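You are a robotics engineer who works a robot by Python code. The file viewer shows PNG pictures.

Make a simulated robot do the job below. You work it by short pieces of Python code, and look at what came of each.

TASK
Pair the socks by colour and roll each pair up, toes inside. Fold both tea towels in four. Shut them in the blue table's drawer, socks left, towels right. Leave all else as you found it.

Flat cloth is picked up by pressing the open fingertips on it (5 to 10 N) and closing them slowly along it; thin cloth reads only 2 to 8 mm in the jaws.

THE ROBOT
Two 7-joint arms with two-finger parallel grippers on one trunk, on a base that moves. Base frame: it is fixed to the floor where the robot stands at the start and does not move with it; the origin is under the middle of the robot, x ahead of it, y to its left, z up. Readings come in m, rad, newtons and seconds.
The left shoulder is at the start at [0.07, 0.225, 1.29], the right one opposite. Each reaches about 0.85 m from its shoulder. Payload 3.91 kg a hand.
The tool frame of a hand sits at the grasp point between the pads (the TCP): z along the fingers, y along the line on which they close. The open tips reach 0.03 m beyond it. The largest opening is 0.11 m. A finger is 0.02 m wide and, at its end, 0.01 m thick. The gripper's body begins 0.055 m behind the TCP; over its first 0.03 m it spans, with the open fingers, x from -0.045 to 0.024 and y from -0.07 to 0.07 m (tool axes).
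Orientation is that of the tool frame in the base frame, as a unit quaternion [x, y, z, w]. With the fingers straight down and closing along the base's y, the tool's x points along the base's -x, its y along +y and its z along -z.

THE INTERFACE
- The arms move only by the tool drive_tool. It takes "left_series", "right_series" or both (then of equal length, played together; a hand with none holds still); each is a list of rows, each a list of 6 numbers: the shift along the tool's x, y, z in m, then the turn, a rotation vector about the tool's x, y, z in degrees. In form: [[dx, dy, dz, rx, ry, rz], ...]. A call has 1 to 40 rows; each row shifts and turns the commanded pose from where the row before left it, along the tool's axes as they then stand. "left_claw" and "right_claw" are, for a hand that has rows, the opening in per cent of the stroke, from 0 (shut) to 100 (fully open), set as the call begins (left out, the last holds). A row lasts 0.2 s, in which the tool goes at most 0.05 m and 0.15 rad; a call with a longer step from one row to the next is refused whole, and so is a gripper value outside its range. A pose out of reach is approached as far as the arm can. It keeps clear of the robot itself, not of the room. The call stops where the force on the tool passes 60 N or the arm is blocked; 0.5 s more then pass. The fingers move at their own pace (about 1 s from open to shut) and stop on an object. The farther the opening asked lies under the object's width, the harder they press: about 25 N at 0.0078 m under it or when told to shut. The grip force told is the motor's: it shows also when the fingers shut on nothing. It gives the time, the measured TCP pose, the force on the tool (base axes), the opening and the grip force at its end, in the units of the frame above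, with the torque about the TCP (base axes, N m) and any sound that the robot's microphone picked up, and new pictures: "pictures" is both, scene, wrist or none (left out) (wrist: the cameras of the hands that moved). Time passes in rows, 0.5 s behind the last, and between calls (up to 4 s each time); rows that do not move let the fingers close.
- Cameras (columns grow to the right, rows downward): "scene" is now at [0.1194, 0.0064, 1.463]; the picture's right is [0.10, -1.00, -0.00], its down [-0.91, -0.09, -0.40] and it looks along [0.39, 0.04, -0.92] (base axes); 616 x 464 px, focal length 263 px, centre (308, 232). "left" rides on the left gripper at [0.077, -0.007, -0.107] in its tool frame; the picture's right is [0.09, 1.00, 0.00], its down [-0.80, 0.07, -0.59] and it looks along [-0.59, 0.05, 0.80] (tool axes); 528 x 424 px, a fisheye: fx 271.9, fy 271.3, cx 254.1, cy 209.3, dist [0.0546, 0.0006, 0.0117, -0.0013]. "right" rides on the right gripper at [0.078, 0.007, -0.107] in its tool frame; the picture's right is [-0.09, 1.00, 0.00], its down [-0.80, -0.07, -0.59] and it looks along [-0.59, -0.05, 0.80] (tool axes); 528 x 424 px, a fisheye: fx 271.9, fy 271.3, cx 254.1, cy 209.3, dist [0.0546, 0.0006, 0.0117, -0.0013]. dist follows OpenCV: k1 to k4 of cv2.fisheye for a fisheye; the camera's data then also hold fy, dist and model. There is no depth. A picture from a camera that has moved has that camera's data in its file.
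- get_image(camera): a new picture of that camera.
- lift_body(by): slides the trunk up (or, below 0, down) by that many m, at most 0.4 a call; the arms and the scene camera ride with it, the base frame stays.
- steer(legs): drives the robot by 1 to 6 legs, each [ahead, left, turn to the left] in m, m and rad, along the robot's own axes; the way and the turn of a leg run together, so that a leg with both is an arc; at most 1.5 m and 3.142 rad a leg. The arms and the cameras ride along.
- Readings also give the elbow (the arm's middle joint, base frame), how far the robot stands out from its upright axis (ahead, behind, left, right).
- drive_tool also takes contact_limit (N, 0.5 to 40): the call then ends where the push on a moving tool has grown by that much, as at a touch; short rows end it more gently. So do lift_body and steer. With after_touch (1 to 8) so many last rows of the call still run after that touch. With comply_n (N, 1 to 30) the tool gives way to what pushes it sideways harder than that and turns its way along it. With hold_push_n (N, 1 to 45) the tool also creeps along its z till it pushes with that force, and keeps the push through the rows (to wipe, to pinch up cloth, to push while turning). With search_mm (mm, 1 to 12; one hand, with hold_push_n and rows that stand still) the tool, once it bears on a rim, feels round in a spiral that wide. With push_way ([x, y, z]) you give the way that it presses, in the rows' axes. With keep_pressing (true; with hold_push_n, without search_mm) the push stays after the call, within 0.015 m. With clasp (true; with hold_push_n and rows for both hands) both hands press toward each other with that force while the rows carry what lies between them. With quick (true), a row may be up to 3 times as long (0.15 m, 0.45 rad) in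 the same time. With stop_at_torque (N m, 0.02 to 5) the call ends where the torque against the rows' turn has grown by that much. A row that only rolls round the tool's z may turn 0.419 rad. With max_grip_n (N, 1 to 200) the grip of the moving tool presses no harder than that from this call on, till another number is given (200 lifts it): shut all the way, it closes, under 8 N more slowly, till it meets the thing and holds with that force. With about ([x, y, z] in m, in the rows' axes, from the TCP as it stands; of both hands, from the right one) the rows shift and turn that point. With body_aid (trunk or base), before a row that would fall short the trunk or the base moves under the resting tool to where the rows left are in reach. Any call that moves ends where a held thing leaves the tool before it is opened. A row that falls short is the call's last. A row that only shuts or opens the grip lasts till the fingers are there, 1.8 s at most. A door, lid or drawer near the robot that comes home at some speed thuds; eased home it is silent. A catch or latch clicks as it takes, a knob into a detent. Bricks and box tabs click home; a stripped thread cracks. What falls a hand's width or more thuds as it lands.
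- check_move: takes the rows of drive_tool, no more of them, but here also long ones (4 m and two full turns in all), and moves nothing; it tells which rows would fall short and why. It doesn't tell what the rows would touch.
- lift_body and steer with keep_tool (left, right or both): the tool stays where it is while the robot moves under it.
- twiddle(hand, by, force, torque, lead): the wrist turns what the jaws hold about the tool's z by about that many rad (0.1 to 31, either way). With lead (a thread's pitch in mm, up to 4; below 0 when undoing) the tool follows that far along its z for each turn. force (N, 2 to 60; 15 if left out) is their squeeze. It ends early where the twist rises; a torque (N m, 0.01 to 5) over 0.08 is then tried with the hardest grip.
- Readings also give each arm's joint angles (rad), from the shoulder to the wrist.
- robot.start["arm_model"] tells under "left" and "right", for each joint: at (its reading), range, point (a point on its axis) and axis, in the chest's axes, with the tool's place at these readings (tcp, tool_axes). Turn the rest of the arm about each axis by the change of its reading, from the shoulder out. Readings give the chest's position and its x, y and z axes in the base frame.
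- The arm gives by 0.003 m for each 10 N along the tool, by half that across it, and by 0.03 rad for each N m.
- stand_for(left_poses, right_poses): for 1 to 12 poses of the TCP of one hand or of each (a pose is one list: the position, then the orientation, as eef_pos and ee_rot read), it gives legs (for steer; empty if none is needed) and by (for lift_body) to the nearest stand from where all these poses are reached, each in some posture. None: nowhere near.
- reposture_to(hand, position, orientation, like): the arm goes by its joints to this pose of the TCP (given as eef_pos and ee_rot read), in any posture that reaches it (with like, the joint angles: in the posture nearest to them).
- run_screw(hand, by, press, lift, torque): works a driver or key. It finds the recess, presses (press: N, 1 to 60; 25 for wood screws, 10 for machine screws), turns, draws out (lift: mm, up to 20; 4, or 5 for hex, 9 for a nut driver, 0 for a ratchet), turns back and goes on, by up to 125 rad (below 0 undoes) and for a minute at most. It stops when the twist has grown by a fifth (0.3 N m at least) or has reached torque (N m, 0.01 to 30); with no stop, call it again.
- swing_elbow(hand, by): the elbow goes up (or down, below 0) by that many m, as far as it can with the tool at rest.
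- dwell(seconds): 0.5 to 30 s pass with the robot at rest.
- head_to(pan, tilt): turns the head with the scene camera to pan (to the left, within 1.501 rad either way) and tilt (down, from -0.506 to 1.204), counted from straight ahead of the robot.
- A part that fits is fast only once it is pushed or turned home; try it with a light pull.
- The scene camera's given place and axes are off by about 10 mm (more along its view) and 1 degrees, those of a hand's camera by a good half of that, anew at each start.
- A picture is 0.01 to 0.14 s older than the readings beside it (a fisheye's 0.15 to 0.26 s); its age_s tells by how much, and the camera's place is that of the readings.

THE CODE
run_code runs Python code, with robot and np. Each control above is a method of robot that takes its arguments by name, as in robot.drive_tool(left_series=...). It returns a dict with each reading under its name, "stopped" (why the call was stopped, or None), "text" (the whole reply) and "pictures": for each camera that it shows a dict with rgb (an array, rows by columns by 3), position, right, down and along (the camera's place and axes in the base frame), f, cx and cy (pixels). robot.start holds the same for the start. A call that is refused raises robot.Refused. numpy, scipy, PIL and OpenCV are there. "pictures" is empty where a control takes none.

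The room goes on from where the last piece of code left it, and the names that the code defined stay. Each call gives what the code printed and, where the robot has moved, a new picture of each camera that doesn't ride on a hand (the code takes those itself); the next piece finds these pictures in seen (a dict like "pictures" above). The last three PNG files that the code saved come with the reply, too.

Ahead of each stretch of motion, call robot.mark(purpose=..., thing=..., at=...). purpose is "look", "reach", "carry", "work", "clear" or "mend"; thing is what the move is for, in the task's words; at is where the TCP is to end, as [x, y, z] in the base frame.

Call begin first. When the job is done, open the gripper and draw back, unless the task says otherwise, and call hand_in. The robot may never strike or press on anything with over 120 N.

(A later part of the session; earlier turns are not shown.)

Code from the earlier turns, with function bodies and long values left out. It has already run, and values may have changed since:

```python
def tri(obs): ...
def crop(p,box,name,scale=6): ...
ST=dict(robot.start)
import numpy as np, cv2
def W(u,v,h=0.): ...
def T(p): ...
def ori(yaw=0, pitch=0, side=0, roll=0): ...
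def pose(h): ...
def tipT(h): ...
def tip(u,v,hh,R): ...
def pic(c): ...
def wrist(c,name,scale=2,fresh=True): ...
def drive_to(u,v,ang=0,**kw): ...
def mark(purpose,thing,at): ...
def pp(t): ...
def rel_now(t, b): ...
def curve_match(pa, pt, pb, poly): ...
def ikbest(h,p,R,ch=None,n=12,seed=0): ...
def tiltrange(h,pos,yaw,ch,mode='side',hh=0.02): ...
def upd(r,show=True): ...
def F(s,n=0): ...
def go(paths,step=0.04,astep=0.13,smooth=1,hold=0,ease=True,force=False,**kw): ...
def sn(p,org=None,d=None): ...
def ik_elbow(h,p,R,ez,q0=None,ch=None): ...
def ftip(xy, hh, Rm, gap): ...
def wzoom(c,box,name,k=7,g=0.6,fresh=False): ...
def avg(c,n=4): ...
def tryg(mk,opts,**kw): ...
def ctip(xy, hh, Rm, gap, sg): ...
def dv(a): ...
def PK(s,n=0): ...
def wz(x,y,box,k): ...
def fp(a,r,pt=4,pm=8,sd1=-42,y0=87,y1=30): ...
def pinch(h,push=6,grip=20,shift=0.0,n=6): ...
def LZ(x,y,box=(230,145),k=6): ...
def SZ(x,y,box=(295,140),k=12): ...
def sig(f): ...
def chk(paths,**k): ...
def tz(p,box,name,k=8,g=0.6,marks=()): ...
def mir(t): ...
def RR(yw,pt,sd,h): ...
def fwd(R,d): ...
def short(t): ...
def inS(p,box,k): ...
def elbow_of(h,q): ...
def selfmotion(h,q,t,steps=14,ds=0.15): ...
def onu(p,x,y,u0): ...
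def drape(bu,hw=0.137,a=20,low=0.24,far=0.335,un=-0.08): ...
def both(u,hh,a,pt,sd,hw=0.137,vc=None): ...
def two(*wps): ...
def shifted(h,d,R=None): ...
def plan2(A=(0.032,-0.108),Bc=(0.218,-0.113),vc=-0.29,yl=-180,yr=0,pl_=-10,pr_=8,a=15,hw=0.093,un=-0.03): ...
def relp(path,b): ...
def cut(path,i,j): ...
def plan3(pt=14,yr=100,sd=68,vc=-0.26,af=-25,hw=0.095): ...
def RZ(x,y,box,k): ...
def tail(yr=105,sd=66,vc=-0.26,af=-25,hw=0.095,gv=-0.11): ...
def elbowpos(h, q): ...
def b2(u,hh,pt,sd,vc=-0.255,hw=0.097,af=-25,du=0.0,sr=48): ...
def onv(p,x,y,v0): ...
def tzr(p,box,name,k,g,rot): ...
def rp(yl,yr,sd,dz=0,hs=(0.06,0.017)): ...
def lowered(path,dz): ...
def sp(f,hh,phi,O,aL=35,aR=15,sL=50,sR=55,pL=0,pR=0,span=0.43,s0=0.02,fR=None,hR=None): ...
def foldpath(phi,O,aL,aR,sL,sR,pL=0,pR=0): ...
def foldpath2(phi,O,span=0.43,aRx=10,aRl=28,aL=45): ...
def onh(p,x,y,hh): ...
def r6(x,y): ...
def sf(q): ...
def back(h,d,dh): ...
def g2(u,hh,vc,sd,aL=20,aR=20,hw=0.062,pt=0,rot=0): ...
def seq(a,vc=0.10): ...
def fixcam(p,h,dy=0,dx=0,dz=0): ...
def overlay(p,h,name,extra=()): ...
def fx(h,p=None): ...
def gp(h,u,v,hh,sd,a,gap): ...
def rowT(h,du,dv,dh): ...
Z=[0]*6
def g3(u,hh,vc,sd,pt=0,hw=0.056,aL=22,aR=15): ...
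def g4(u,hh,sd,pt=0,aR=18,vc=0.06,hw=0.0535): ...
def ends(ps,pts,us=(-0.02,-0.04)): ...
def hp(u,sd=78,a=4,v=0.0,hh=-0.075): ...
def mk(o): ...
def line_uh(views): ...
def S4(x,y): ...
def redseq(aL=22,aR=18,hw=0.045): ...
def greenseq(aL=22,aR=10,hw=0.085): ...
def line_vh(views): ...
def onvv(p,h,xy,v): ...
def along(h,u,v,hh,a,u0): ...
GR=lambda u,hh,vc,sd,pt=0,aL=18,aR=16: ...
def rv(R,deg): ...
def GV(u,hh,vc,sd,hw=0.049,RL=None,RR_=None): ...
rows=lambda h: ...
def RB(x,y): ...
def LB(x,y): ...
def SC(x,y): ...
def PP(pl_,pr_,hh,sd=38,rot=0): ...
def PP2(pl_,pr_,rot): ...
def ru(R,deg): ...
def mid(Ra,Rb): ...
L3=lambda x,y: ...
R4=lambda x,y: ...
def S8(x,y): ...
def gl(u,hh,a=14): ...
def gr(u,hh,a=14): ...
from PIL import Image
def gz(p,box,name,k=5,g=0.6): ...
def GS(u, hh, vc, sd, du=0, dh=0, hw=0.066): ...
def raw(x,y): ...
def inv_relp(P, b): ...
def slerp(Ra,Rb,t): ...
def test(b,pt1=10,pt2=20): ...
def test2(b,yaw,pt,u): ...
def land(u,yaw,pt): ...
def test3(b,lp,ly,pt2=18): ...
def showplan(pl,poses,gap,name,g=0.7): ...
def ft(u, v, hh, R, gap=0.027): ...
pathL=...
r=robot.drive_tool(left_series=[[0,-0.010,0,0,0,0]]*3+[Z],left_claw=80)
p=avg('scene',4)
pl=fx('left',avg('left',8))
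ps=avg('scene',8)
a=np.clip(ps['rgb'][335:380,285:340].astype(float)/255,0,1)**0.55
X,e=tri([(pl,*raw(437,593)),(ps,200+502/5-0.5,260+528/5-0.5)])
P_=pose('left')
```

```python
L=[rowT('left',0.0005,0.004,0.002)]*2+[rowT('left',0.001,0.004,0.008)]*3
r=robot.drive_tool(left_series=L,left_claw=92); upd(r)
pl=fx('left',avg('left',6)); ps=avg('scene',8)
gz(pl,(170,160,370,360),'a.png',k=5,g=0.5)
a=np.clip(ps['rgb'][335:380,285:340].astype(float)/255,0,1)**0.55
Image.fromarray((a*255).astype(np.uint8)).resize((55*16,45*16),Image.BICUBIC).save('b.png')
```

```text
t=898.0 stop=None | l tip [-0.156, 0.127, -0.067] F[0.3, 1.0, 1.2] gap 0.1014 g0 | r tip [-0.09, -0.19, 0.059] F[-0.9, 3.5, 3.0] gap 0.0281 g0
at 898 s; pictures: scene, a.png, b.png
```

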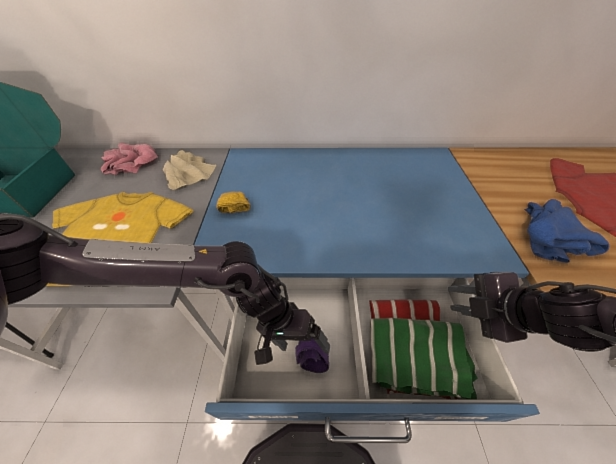

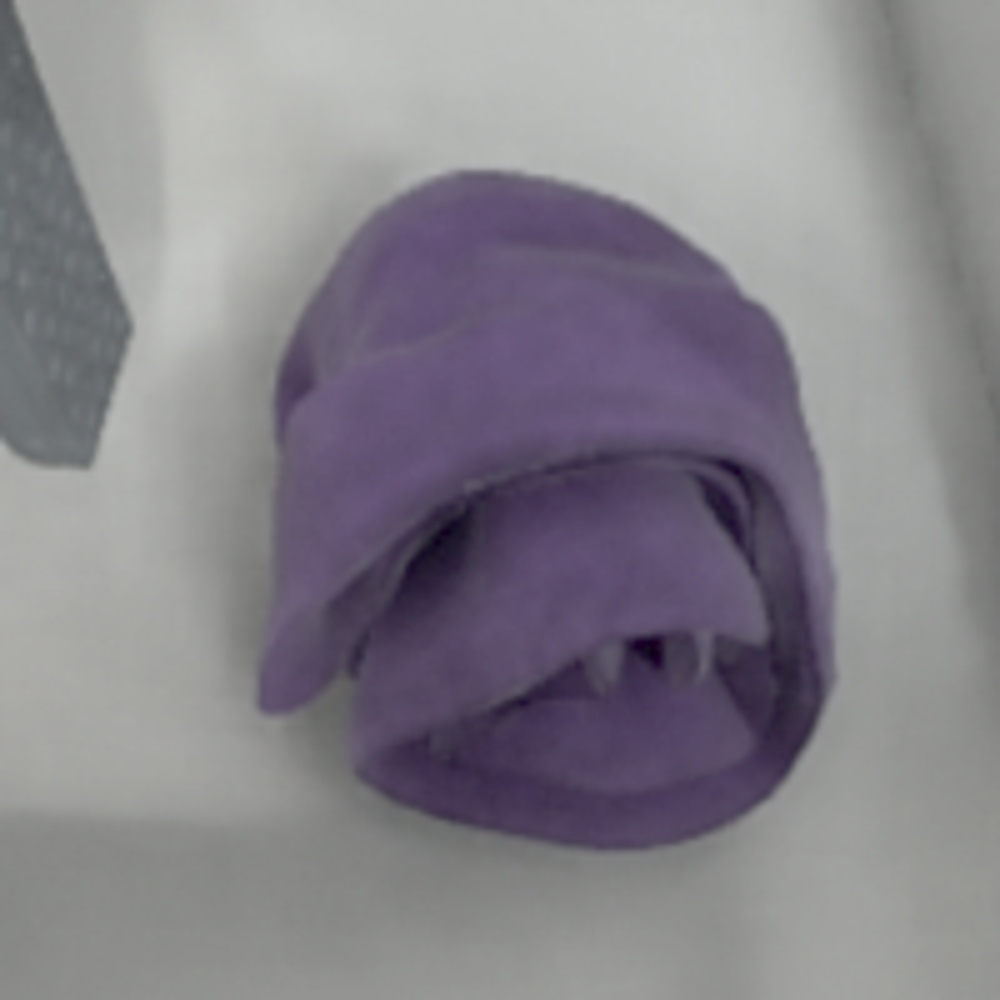

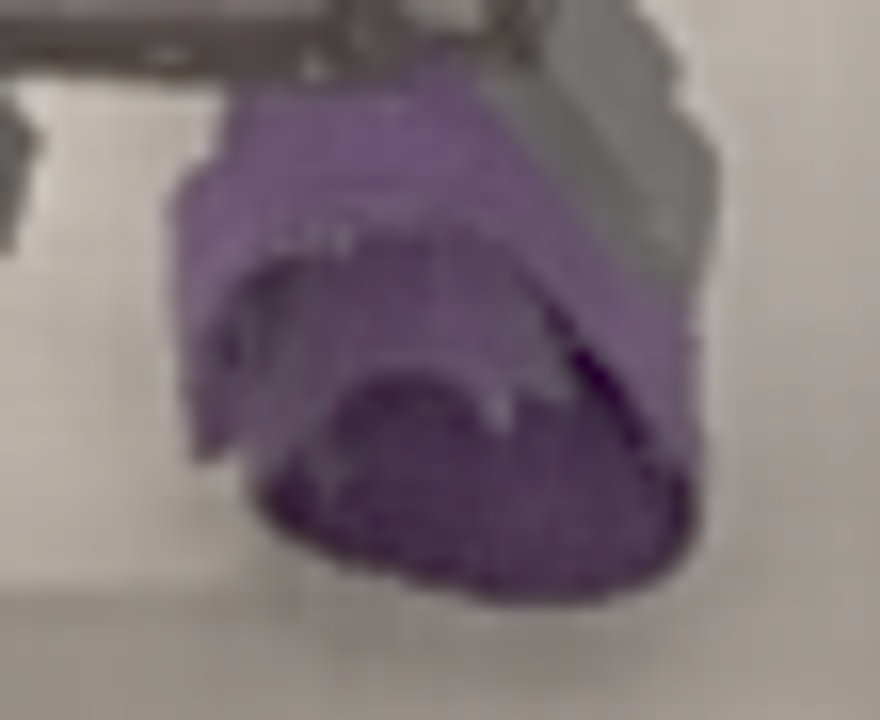

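```python
mark('reach','yellow socks',W(0.24,0.35,0.046))
Ry=ori(8,18,0)
path={'left':[tip(-0.148,0.14,0.0,ori(-10,-2,-20)),tip(-0.07,0.19,0.08,ori(-4,5,-12)),tip(0.12,0.30,0.11,ori(4,14,-3)),tip(0.228,0.35,0.08,Ry)]}
full={'left':path['left']+[tip(0.252,0.352,0.016,Ry)]}
print(chk(full,step=0.04,astep=0.13))
go(path,step=0.038,astep=0.13,left_claw=100)
pl=fx('left',avg('left',6))
showplan(pl,[tip(0.252,0.352,0.016,Ry)],0.11,'a.png')
p=avg('scene',6); crop(p,(200,260,400,430),'b.png',5)
```

```text
left hand would fall short: row 16 (row 16: joint 3 at its end (1 is at the shoulder); short by 0.009 m and 0.0 rad; another posture of the arm reaches the last pose; with body_aid the robot looks for a place from which the rows are in reach)
t=902.2 stop=None | l tip [0.228, 0.351, 0.08] F[-0.0, 3.0, 0.1] gap 0.1100 g0 | r tip [-0.09, -0.19, 0.06] F[0.6, 2.7, 1.5] gap 0.0281 g0
at 902 s; pictures: scene, a.png, b.png
```

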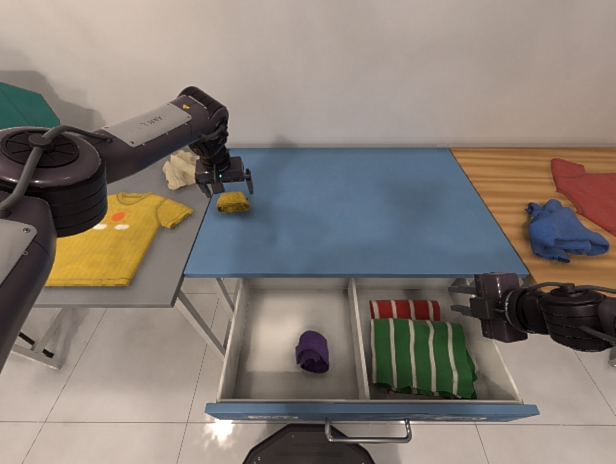

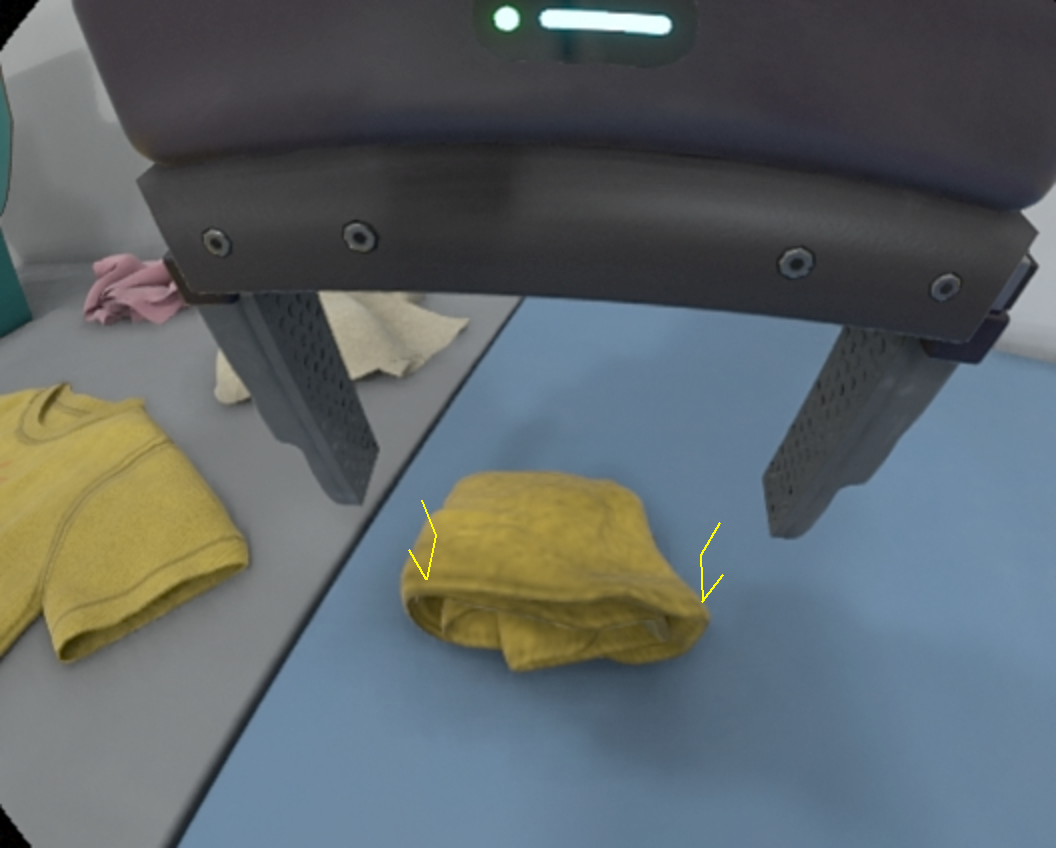

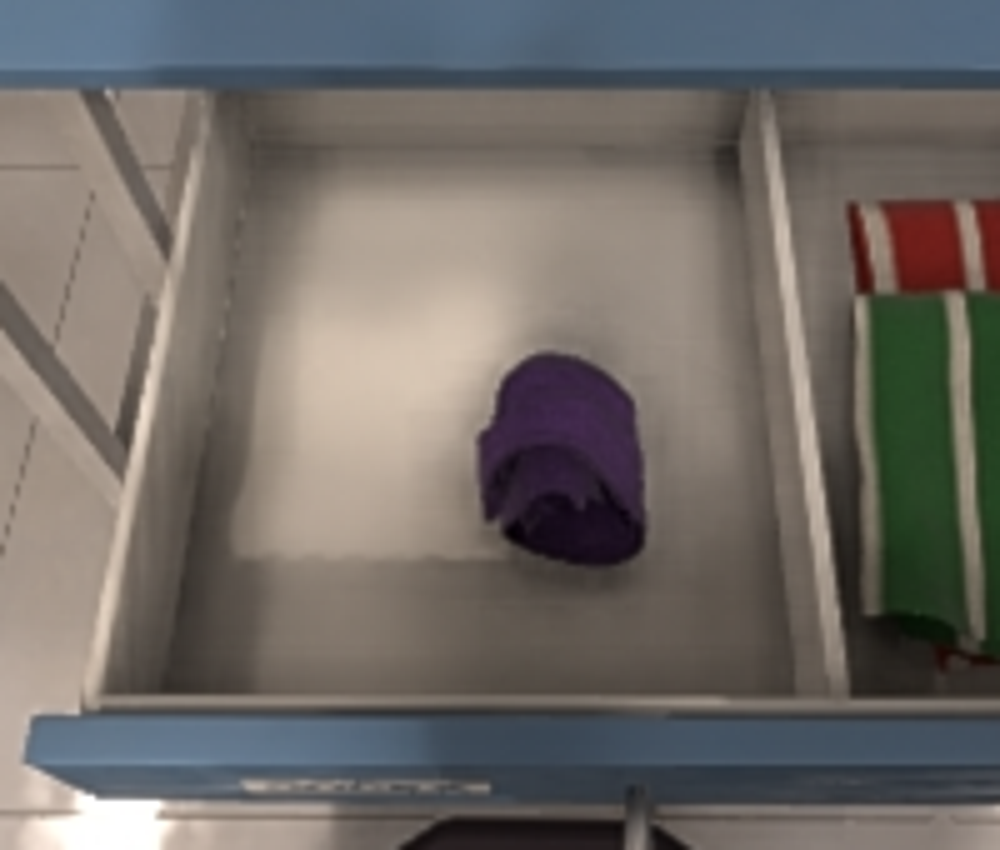

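```python
for hh in (0.028,0.036):
    print(hh,'left',[np.round(onh(pl,*raw(*q),hh)[:2],3).tolist() for q in [(402,590),(415,550),(438,512),(455,485)]])
    print(hh,'right',[np.round(onh(pl,*raw(*q),hh)[:2],3).tolist() for q in [(709,618),(685,582),(657,545),(638,497)]])
print('far top',onh(pl,*raw(540,471),0.05),'near top',onh(pl,*raw(540,595),0.05),'near bottom',onh(pl,*raw(515,669),0.012),onh(pl,*raw(640,662),0.011))
gz(pl,(185,220,370,345),'a.png',k=6,g=0.7)
for pt in (18,22,26,30):
    for yaw in (8,3):
        Rq=ori(yaw,pt,0)
        print(pt,yaw,chk({'left':[tip(0.240,0.352,0.055,Rq),tip(0.253,0.353,0.016,Rq)]},step=0.015,astep=0.1)[:150])
```

```text
0.028 left [[0.217, 0.406], [0.237, 0.409], [0.259, 0.408], [0.276, 0.407]]
0.028 right [[0.231, 0.297], [0.246, 0.306], [0.263, 0.318], [0.289, 0.328]]
0.036 left [[0.212, 0.402], [0.23, 0.405], [0.252, 0.404], [0.268, 0.403]]
0.036 right [[0.225, 0.298], [0.24, 0.307], [0.255, 0.319], [0.28, 0.328]]
far top [0.27   0.3674 0.05  ] near top [0.2127 0.3536 0.05  ] near bottom [0.206  0.3604 0.012 ] [0.2194 0.3176 0.011 ]
18 8 every row is in reach
18 3 every row is in reach
22 8 every row is in reach
22 3 every row is in reach
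26 8 every row is in reach
26 3 every row is in reach
30 8 every row is in reach
30 3 every row is in reach
at 902 s; pictures: scene, a.png
```

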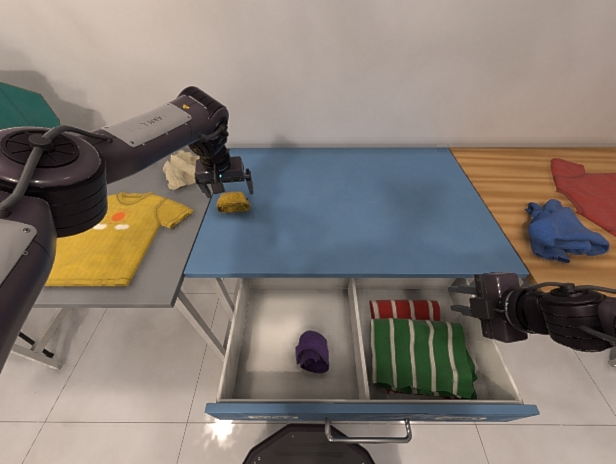

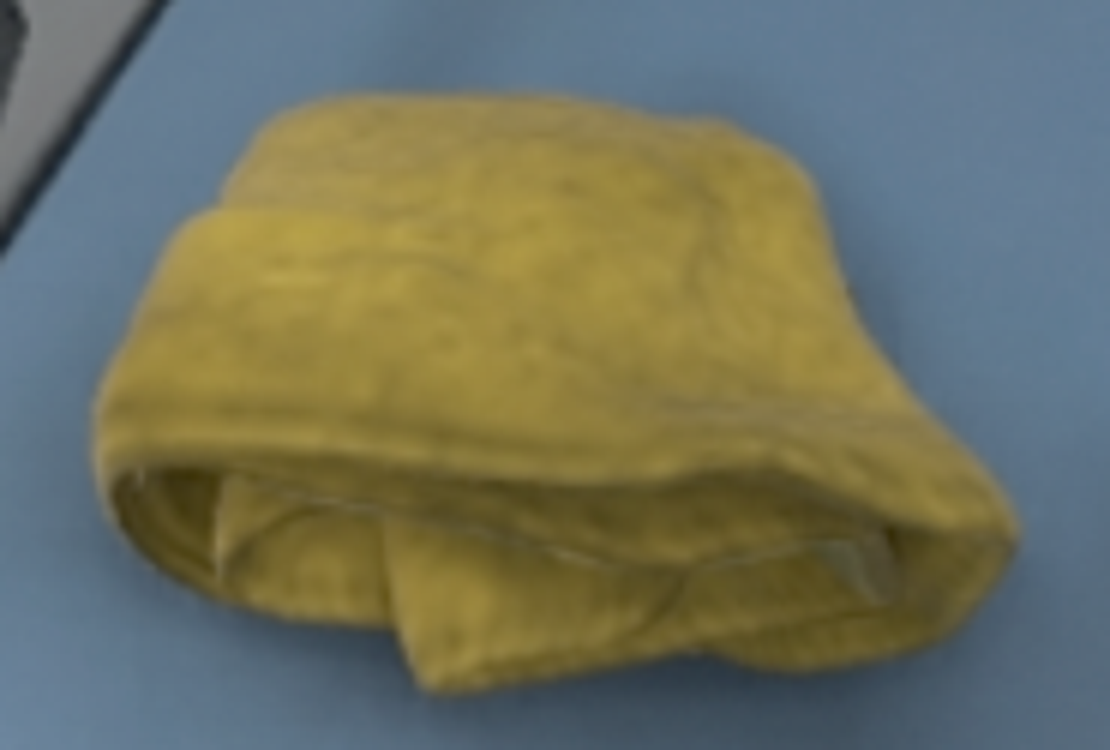

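```python
Ry=ori(10,18,0)
go({'left':[tip(0.240,0.355,0.056,Ry),tip(0.251,0.357,0.017,Ry)]},step=0.012,astep=0.1)
wrist('left','a.png')
```

```text
t=906.7 stop=None | l tip [0.251, 0.356, 0.016] F[1.5, 2.1, 0.6] gap 0.1100 g0 | r tip [-0.09, -0.19, 0.059] F[0.2, 4.6, 2.0] gap 0.0281 g0
at 907 s; pictures: scene, a.png
```

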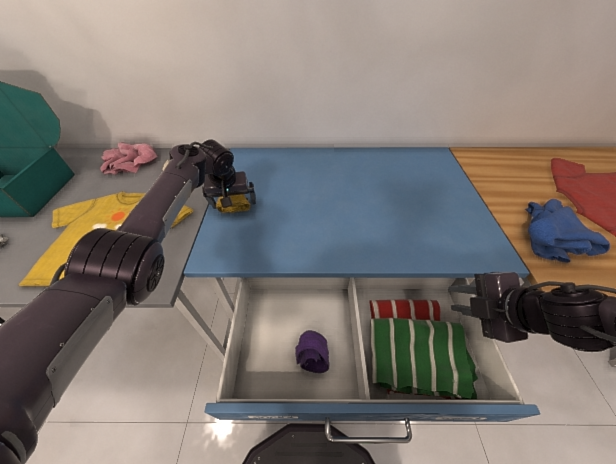

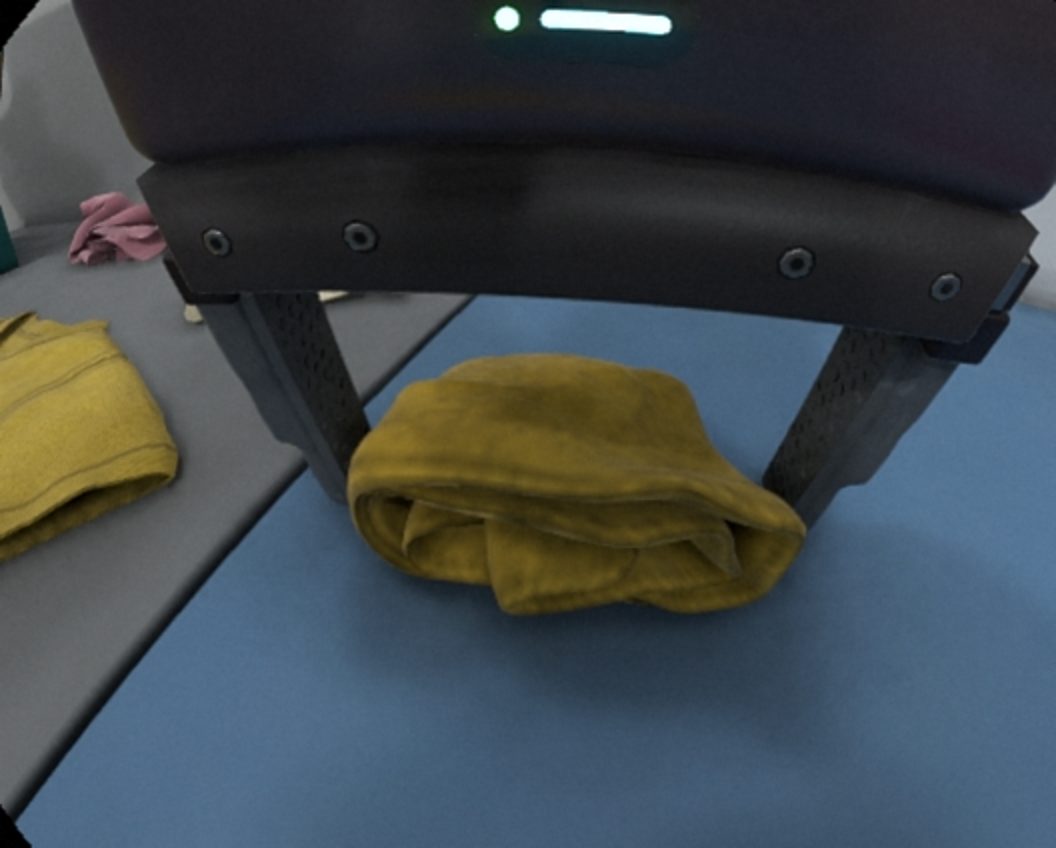

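```python
print(T(ST['left_elbow']),ST['left_joint angles'])
r=robot.drive_tool(left_series=[Z]*5,left_claw=26,max_grip_n=12); upd(r)
wrist('left','a.png')
print(T(ST['left_elbow']),ST['left_joint angles'],T(ST['chest position']))
```

```text
[-0.1655  0.3779  0.278 ] [1.122, 0.131, -0.297, 0.417, -0.602, -1.121, 0.834]
t=912.3 stop=None | l tip [0.251, 0.356, 0.017] F[1.3, 1.9, 1.4] gap 0.0289 g2 | r tip [-0.09, -0.19, 0.059] F[0.5, 4.7, 2.8] gap 0.0281 g0
    {'left_mean force': [0.51, 2.87, 1.18], 'right_mean force': [-1.3, 4.55, 2.51]}
[-0.1655  0.3779  0.278 ] [1.122, 0.133, -0.295, 0.421, -0.606, -1.124, 0.836] [-0.5074  0.1172  0.39  ]
at 913 s; pictures: scene, a.png
```

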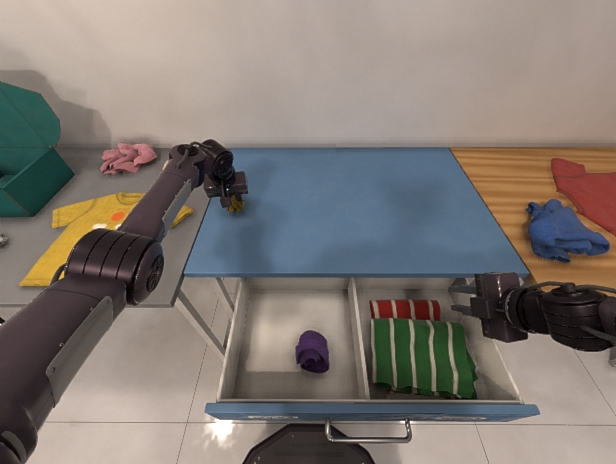

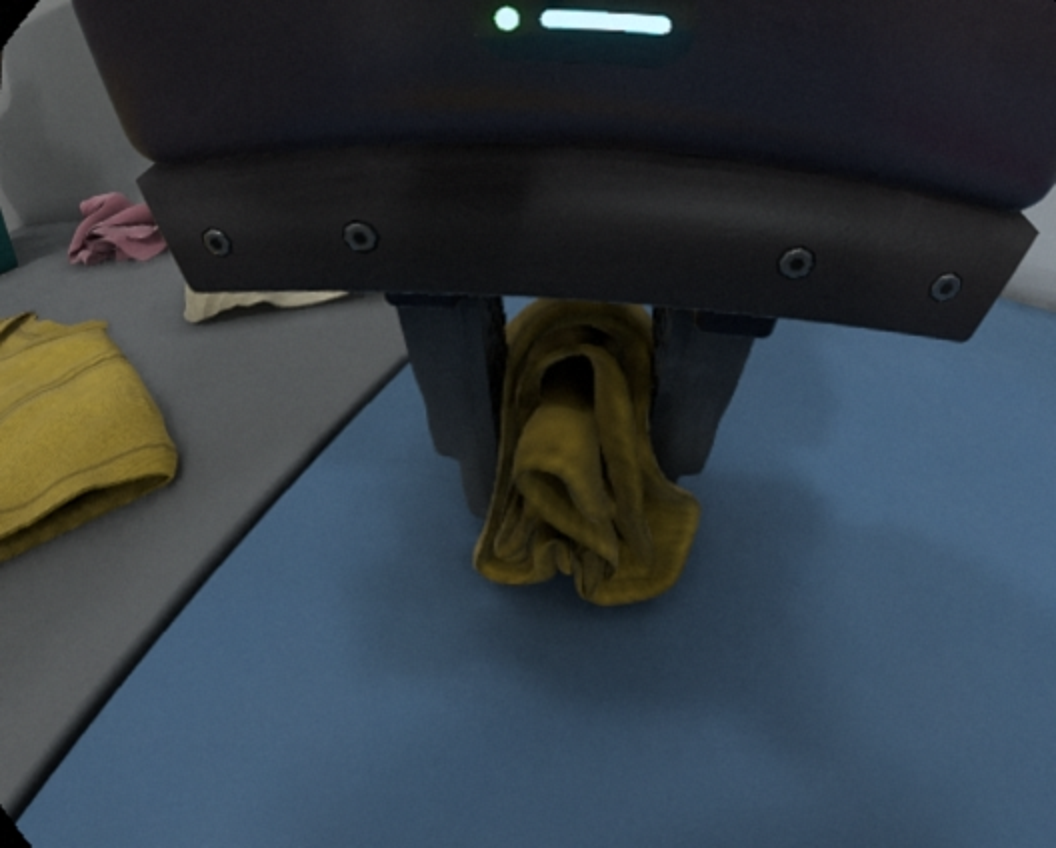

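```python
mark('carry','yellow socks',W(-0.065,0.14,-0.08))
pA=[tip(0.236,0.355,0.075,Ry),tip(0.14,0.29,0.115,ori(6,17,-6)),tip(-0.02,0.14,0.11,ori(0,16,-20))]
pB=[ft(-0.06,0.085,0.06,ori(0,16,-32)),ft(-0.06,0.072,-0.03,ori(0,16,-42))]
pC=[ft(-0.06,0.078,-0.07,ori(0,16,-44)),ft(-0.06,0.108,-0.098,ori(0,16,-44)),ft(-0.06,0.135,-0.106,ori(0,16,-40)),ft(-0.06,0.157,-0.110,ori(0,16,-18))]
print(chk({'left':pA+pB+pC},step=0.04,astep=0.13))
go({'left':pA},step=0.025,astep=0.1)
print(T(ST['left_elbow']),ST['left_joint angles'])
wrist('left','a.png')
p=avg('scene',4); crop(p,(200,180,400,350),'b.png',5)
```

```text
left hand would fall short: row 6, 7, 8, 9, 10, 11, 12, 13 (row 6: the arm would meet the robot's body; short by 0.025 m and 0.035 rad; another posture of the arm reaches the last pose; with body_aid the robot looks for a place from which the rows are in reach)
t=917.7 stop=None | l tip [-0.021, 0.139, 0.11] F[-1.7, 0.3, -0.3] gap 0.0286 g2 | r tip [-0.09, -0.19, 0.06] F[0.2, 2.9, 1.6] gap 0.0281 g0
[-0.1946  0.5081  0.347 ] [1.377, 0.642, -1.381, 1.906, -1.26, -0.26, 2.693]
at 918 s; pictures: scene, a.png, b.png
```

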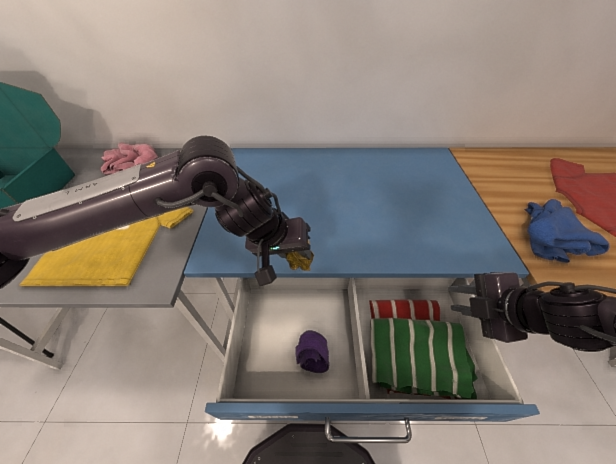

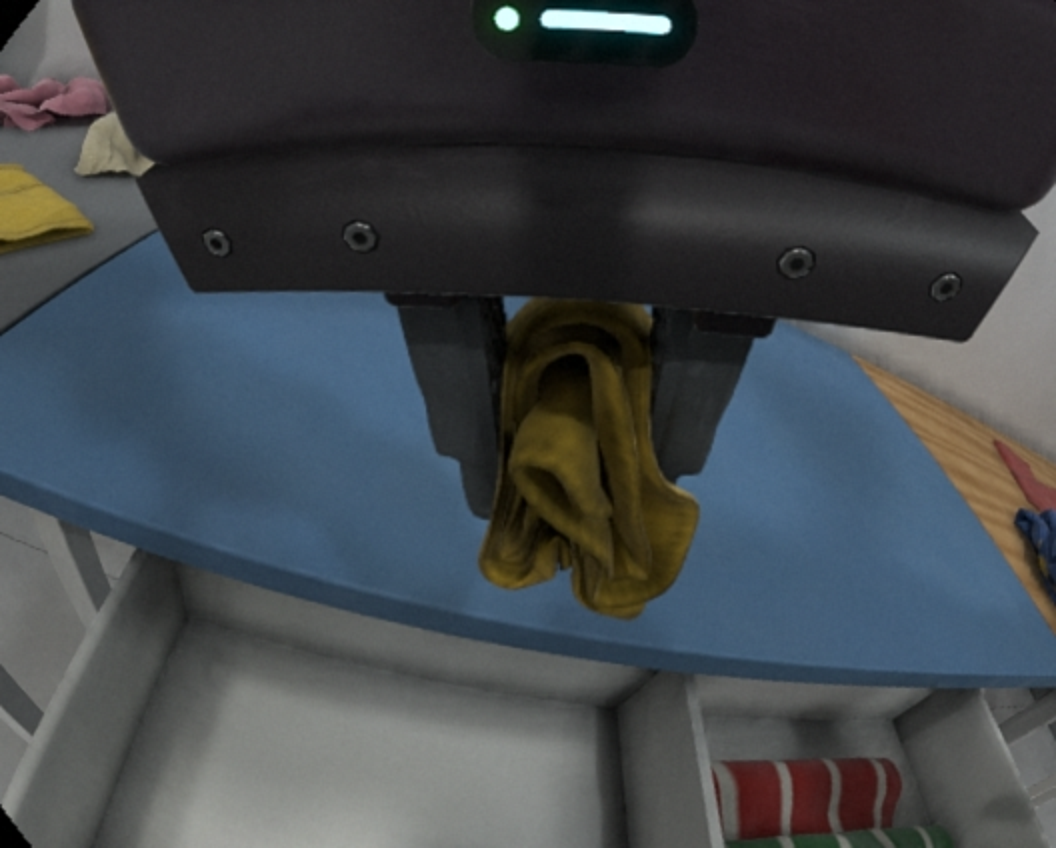

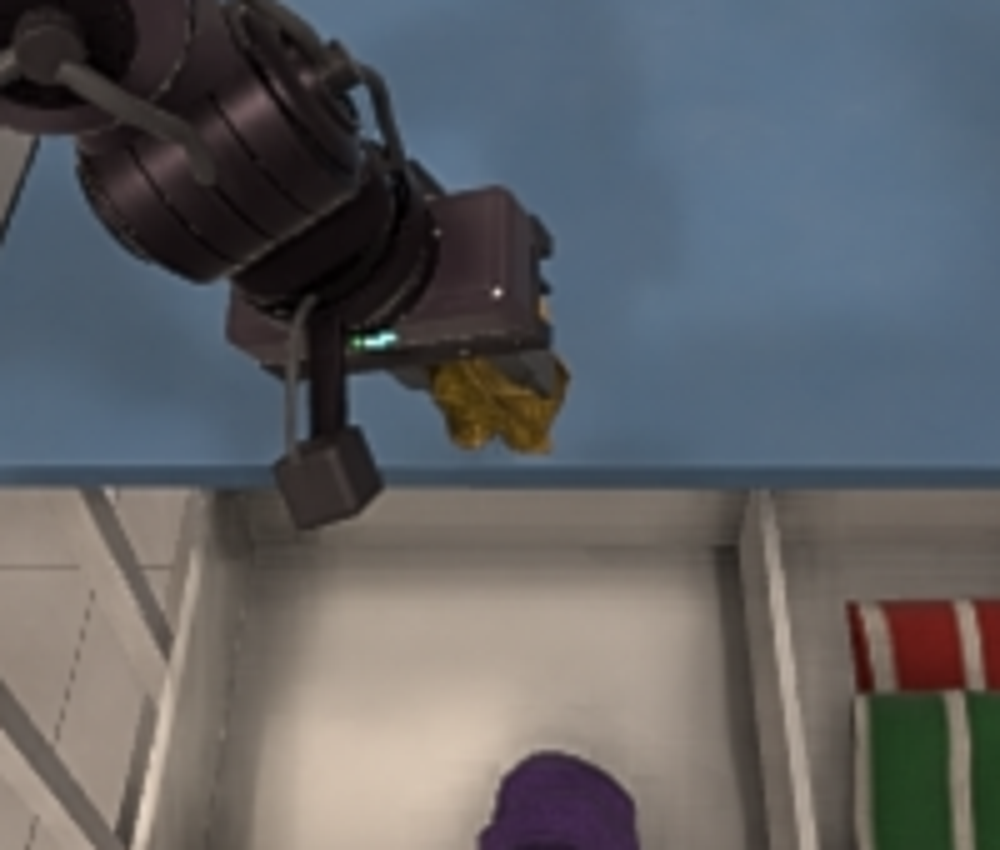

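```python
print(ST['time_s'],tipT('left'),ST['left_finger_gap'])
ps=avg('scene',4)
print('purple far end',onh(ps,200+555/5,180+752/5,-0.065),onh(ps,200+555/5,180+752/5,-0.08))
def landY(yaw,pt,s1,s2,u=-0.06):
    return ([ft(u,0.09,0.06,ori(yaw,pt,(s1-20)/2)),ft(u,0.078,-0.03,ori(yaw,pt,s1))],
            [ft(u,0.085,-0.075,ori(yaw,pt,s1)),ft(u,0.11,-0.100,ori(yaw,pt,s1)),ft(u,0.135,-0.107,ori(yaw,pt,s1+4)),ft(u,0.157,-0.110,ori(yaw,pt,s2))])
for o in [(0,16,-40,-15),(-6,14,-40,-15),(-10,14,-40,-15),(0,16,-30,-12),(-6,14,-30,-12),(0,10,-30,-12)]:
    a_,b_=landY(*o)
    print(o,chk({'left':a_+b_},step=0.02,astep=0.1)[:170])
pl=fx('left',avg('left',8)); gz(pl,(210,140,380,330),'a.png',k=5,g=0.55)
```

```text
917.7 [-0.0206  0.1392  0.1099] 0.0286
purple far end [-0.1244  0.1112 -0.065 ] [-0.1187  0.1111 -0.08  ]
(0, 16, -40, -15) every row is in reach
(-6, 14, -40, -15) every row is in reach
(-10, 14, -40, -15) every row is in reach
(0, 16, -30, -12) every row is in reach
(-6, 14, -30, -12) every row is in reach
(0, 10, -30, -12) every row is in reach
at 918 s; pictures: scene, a.png
```

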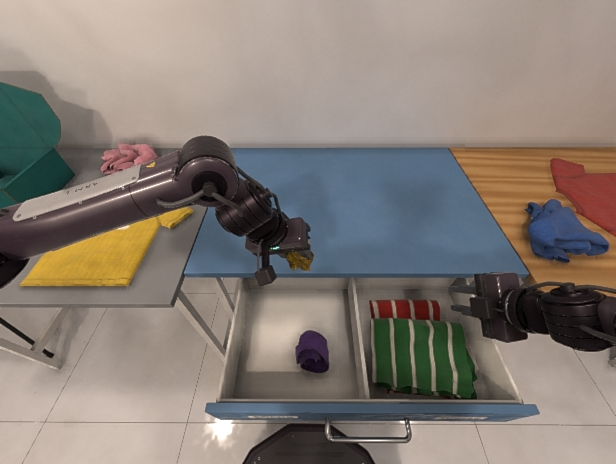

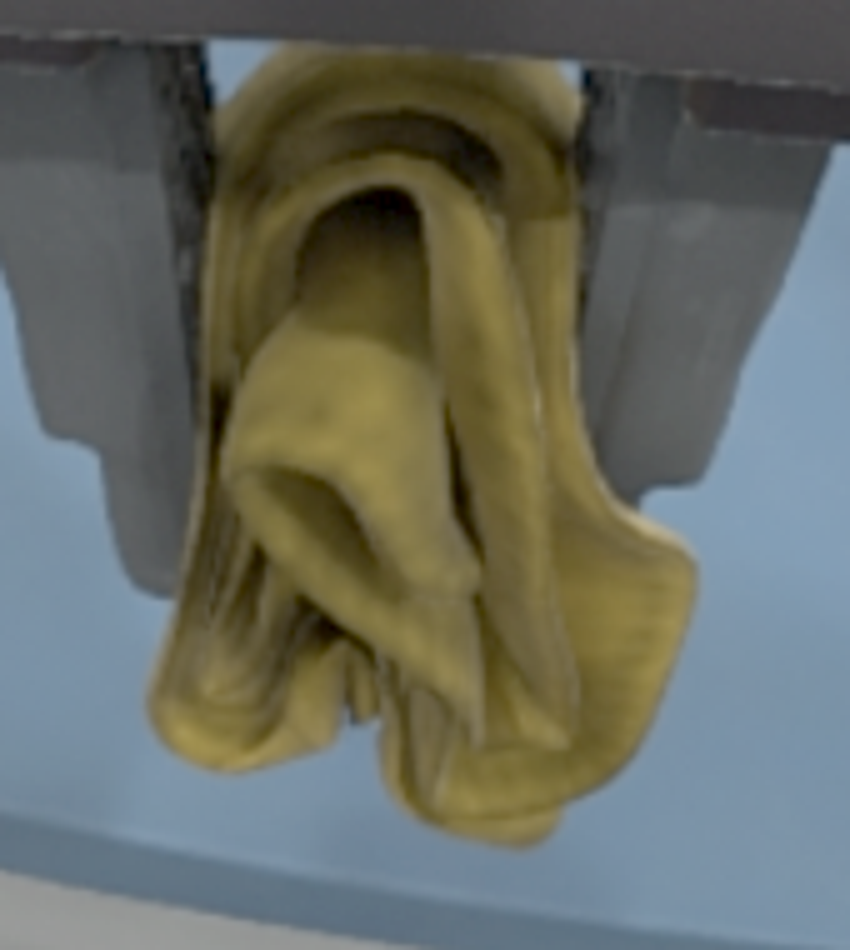

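```python
mark('carry','yellow socks',W(-0.066,0.17,-0.083))
pth={'left':[tip(-0.058,0.125,0.065,ori(0,16,-22)),tip(-0.06,0.115,-0.02,ori(0,16,-24)),tip(-0.059,0.122,-0.08,ori(0,16,-22)),tip(-0.058,0.148,-0.104,ori(0,16,-15)),tip(-0.057,0.168,-0.111,ori(0,16,-5))]}
go(pth,step=0.016,astep=0.08)
print(T(ST['left_elbow']))
wrist('left','a.png')
p=avg('scene',4); crop(p,(200,260,400,430),'b.png',5)
```

```text
t=922.8 stop=None | l tip [-0.056, 0.166, -0.111] F[1.0, 2.5, -1.0] gap 0.0286 g1 | r tip [-0.09, -0.19, 0.059] F[0.3, 3.4, 2.0] gap 0.0281 g0
[-0.2053  0.4694  0.255 ]
at 923 s; pictures: scene, a.png, b.png
```

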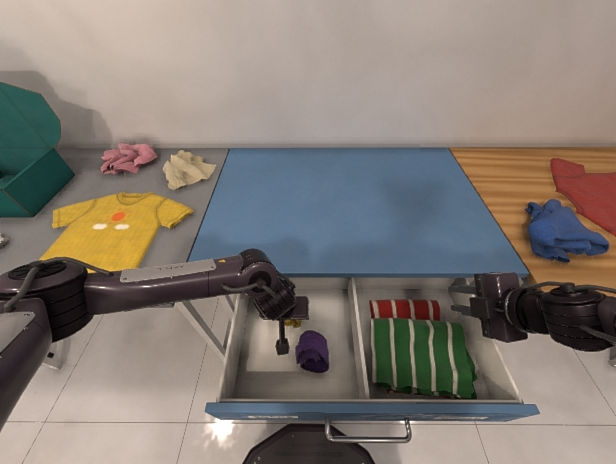

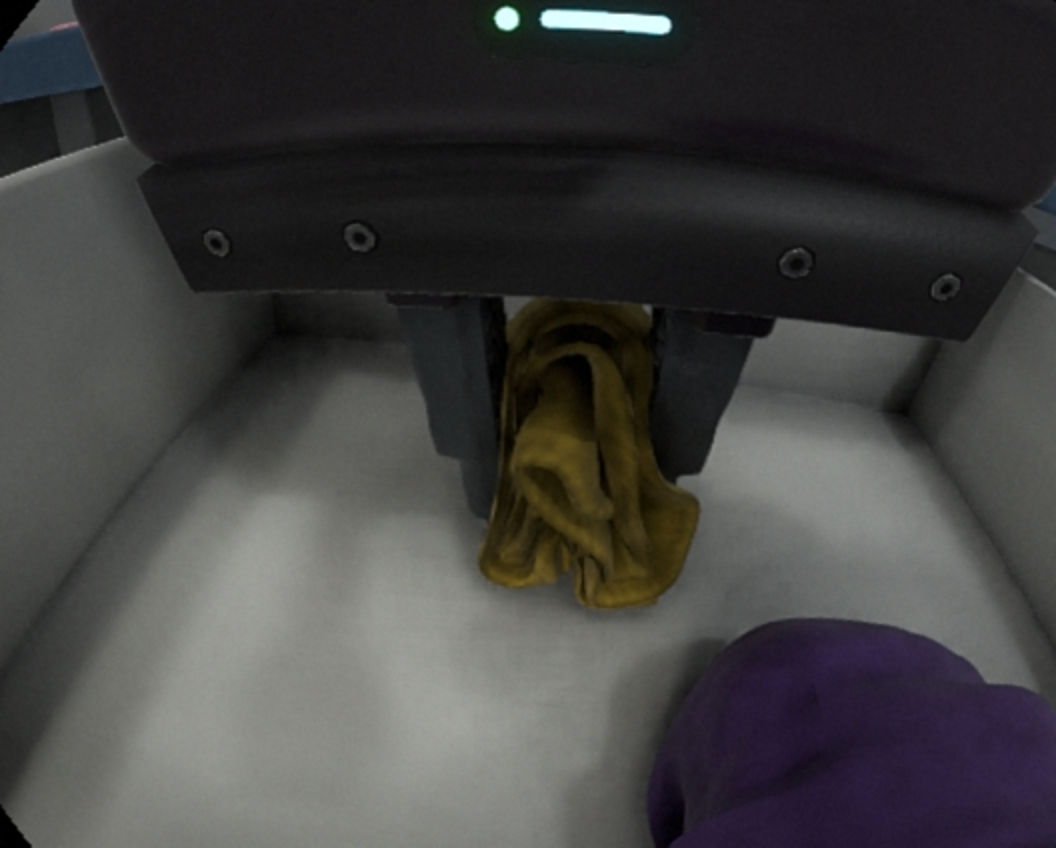

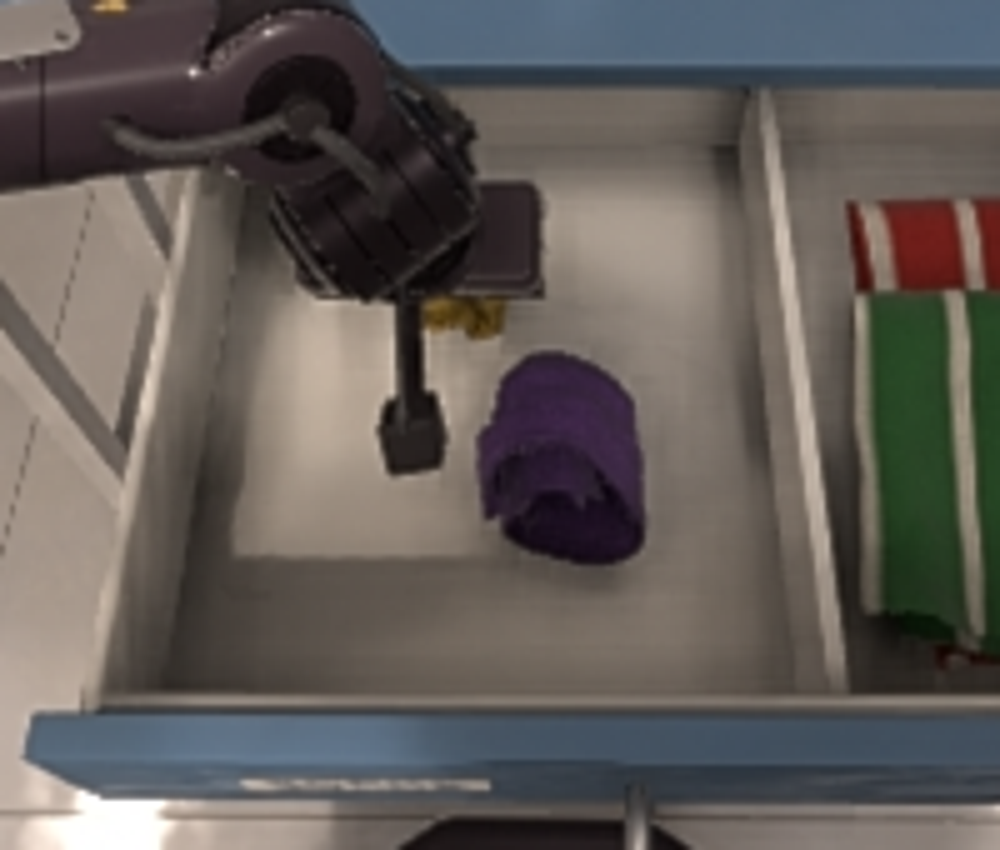

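```python
mark('clear','yellow socks',W(-0.11,0.17,0.09))
r=robot.drive_tool(left_series=[[0,-0.003,-0.0003,0,0,0]]*4+[Z],left_claw=100); upd(r)
pl=fx('left',avg('left',6)); gz(pl,(150,140,430,340),'a.png',k=4,g=0.6)
```

```text
t=924.5 stop=None | l tip [-0.057, 0.155, -0.109] F[-0.9, 2.9, -0.6] gap 0.1097 g0 | r tip [-0.09, -0.19, 0.059] F[0.3, 3.4, 2.0] gap 0.0281 g0
at 925 s; pictures: scene, a.png
```

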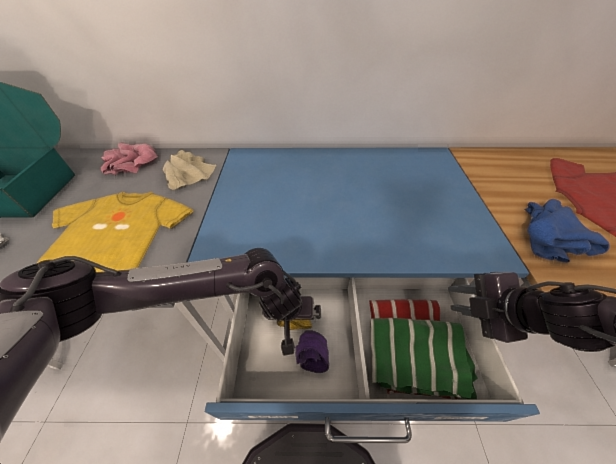

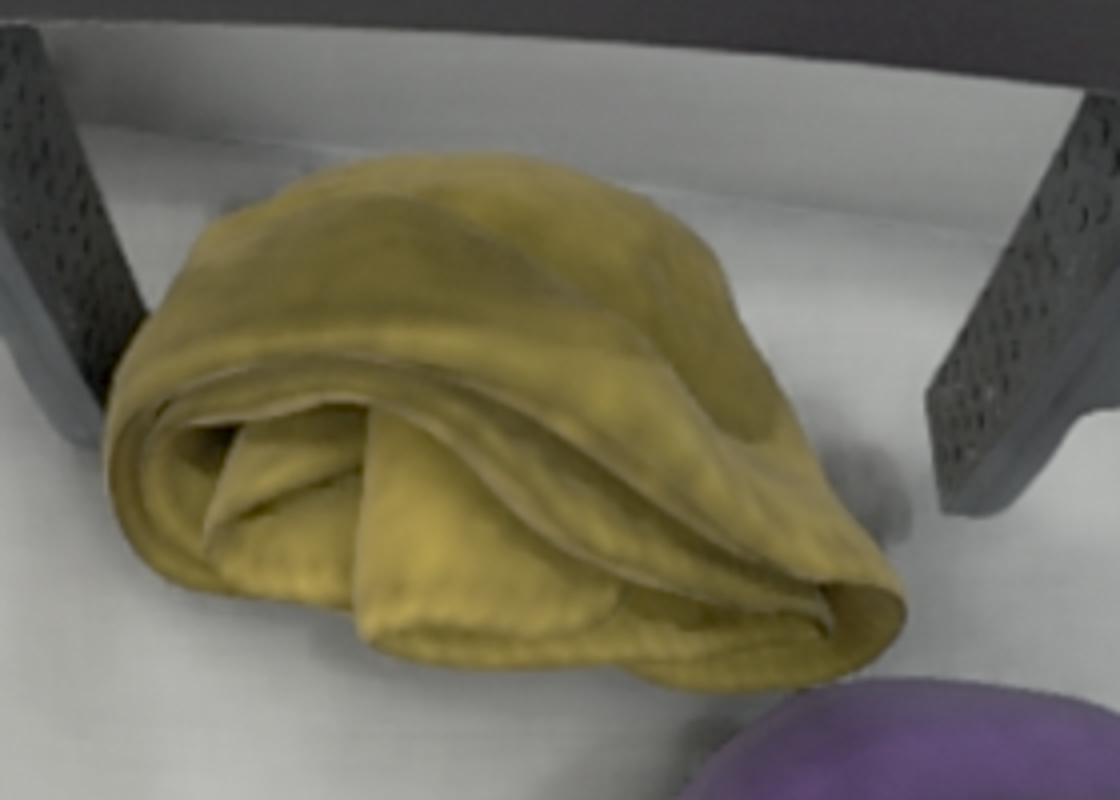

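```python
Rq=ori(0,16,-5)
pth={'left':[tip(-0.060,0.159,-0.098,Rq),tip(-0.072,0.164,-0.05,Rq),tip(-0.085,0.19,0.03,Rq),tip(-0.07,0.33,0.11,ori(0,16,0))]}
mark('clear','yellow socks',W(-0.078,0.33,0.139))
go(pth,step=0.025,astep=0.1)
p=avg('scene',8); crop(p,(200,260,540,450),'b.png',4)
pl=fx('left',avg('left',6)); wrist('left','a.png')
```

```text
t=928.3 stop=None | l tip [-0.07, 0.331, 0.109] F[0.1, 2.2, 0.3] gap 0.1097 g0 | r tip [-0.09, -0.189, 0.06] F[0.1, 3.4, 1.5] gap 0.0281 g0
at 928 s; pictures: scene, b.png, a.png
```

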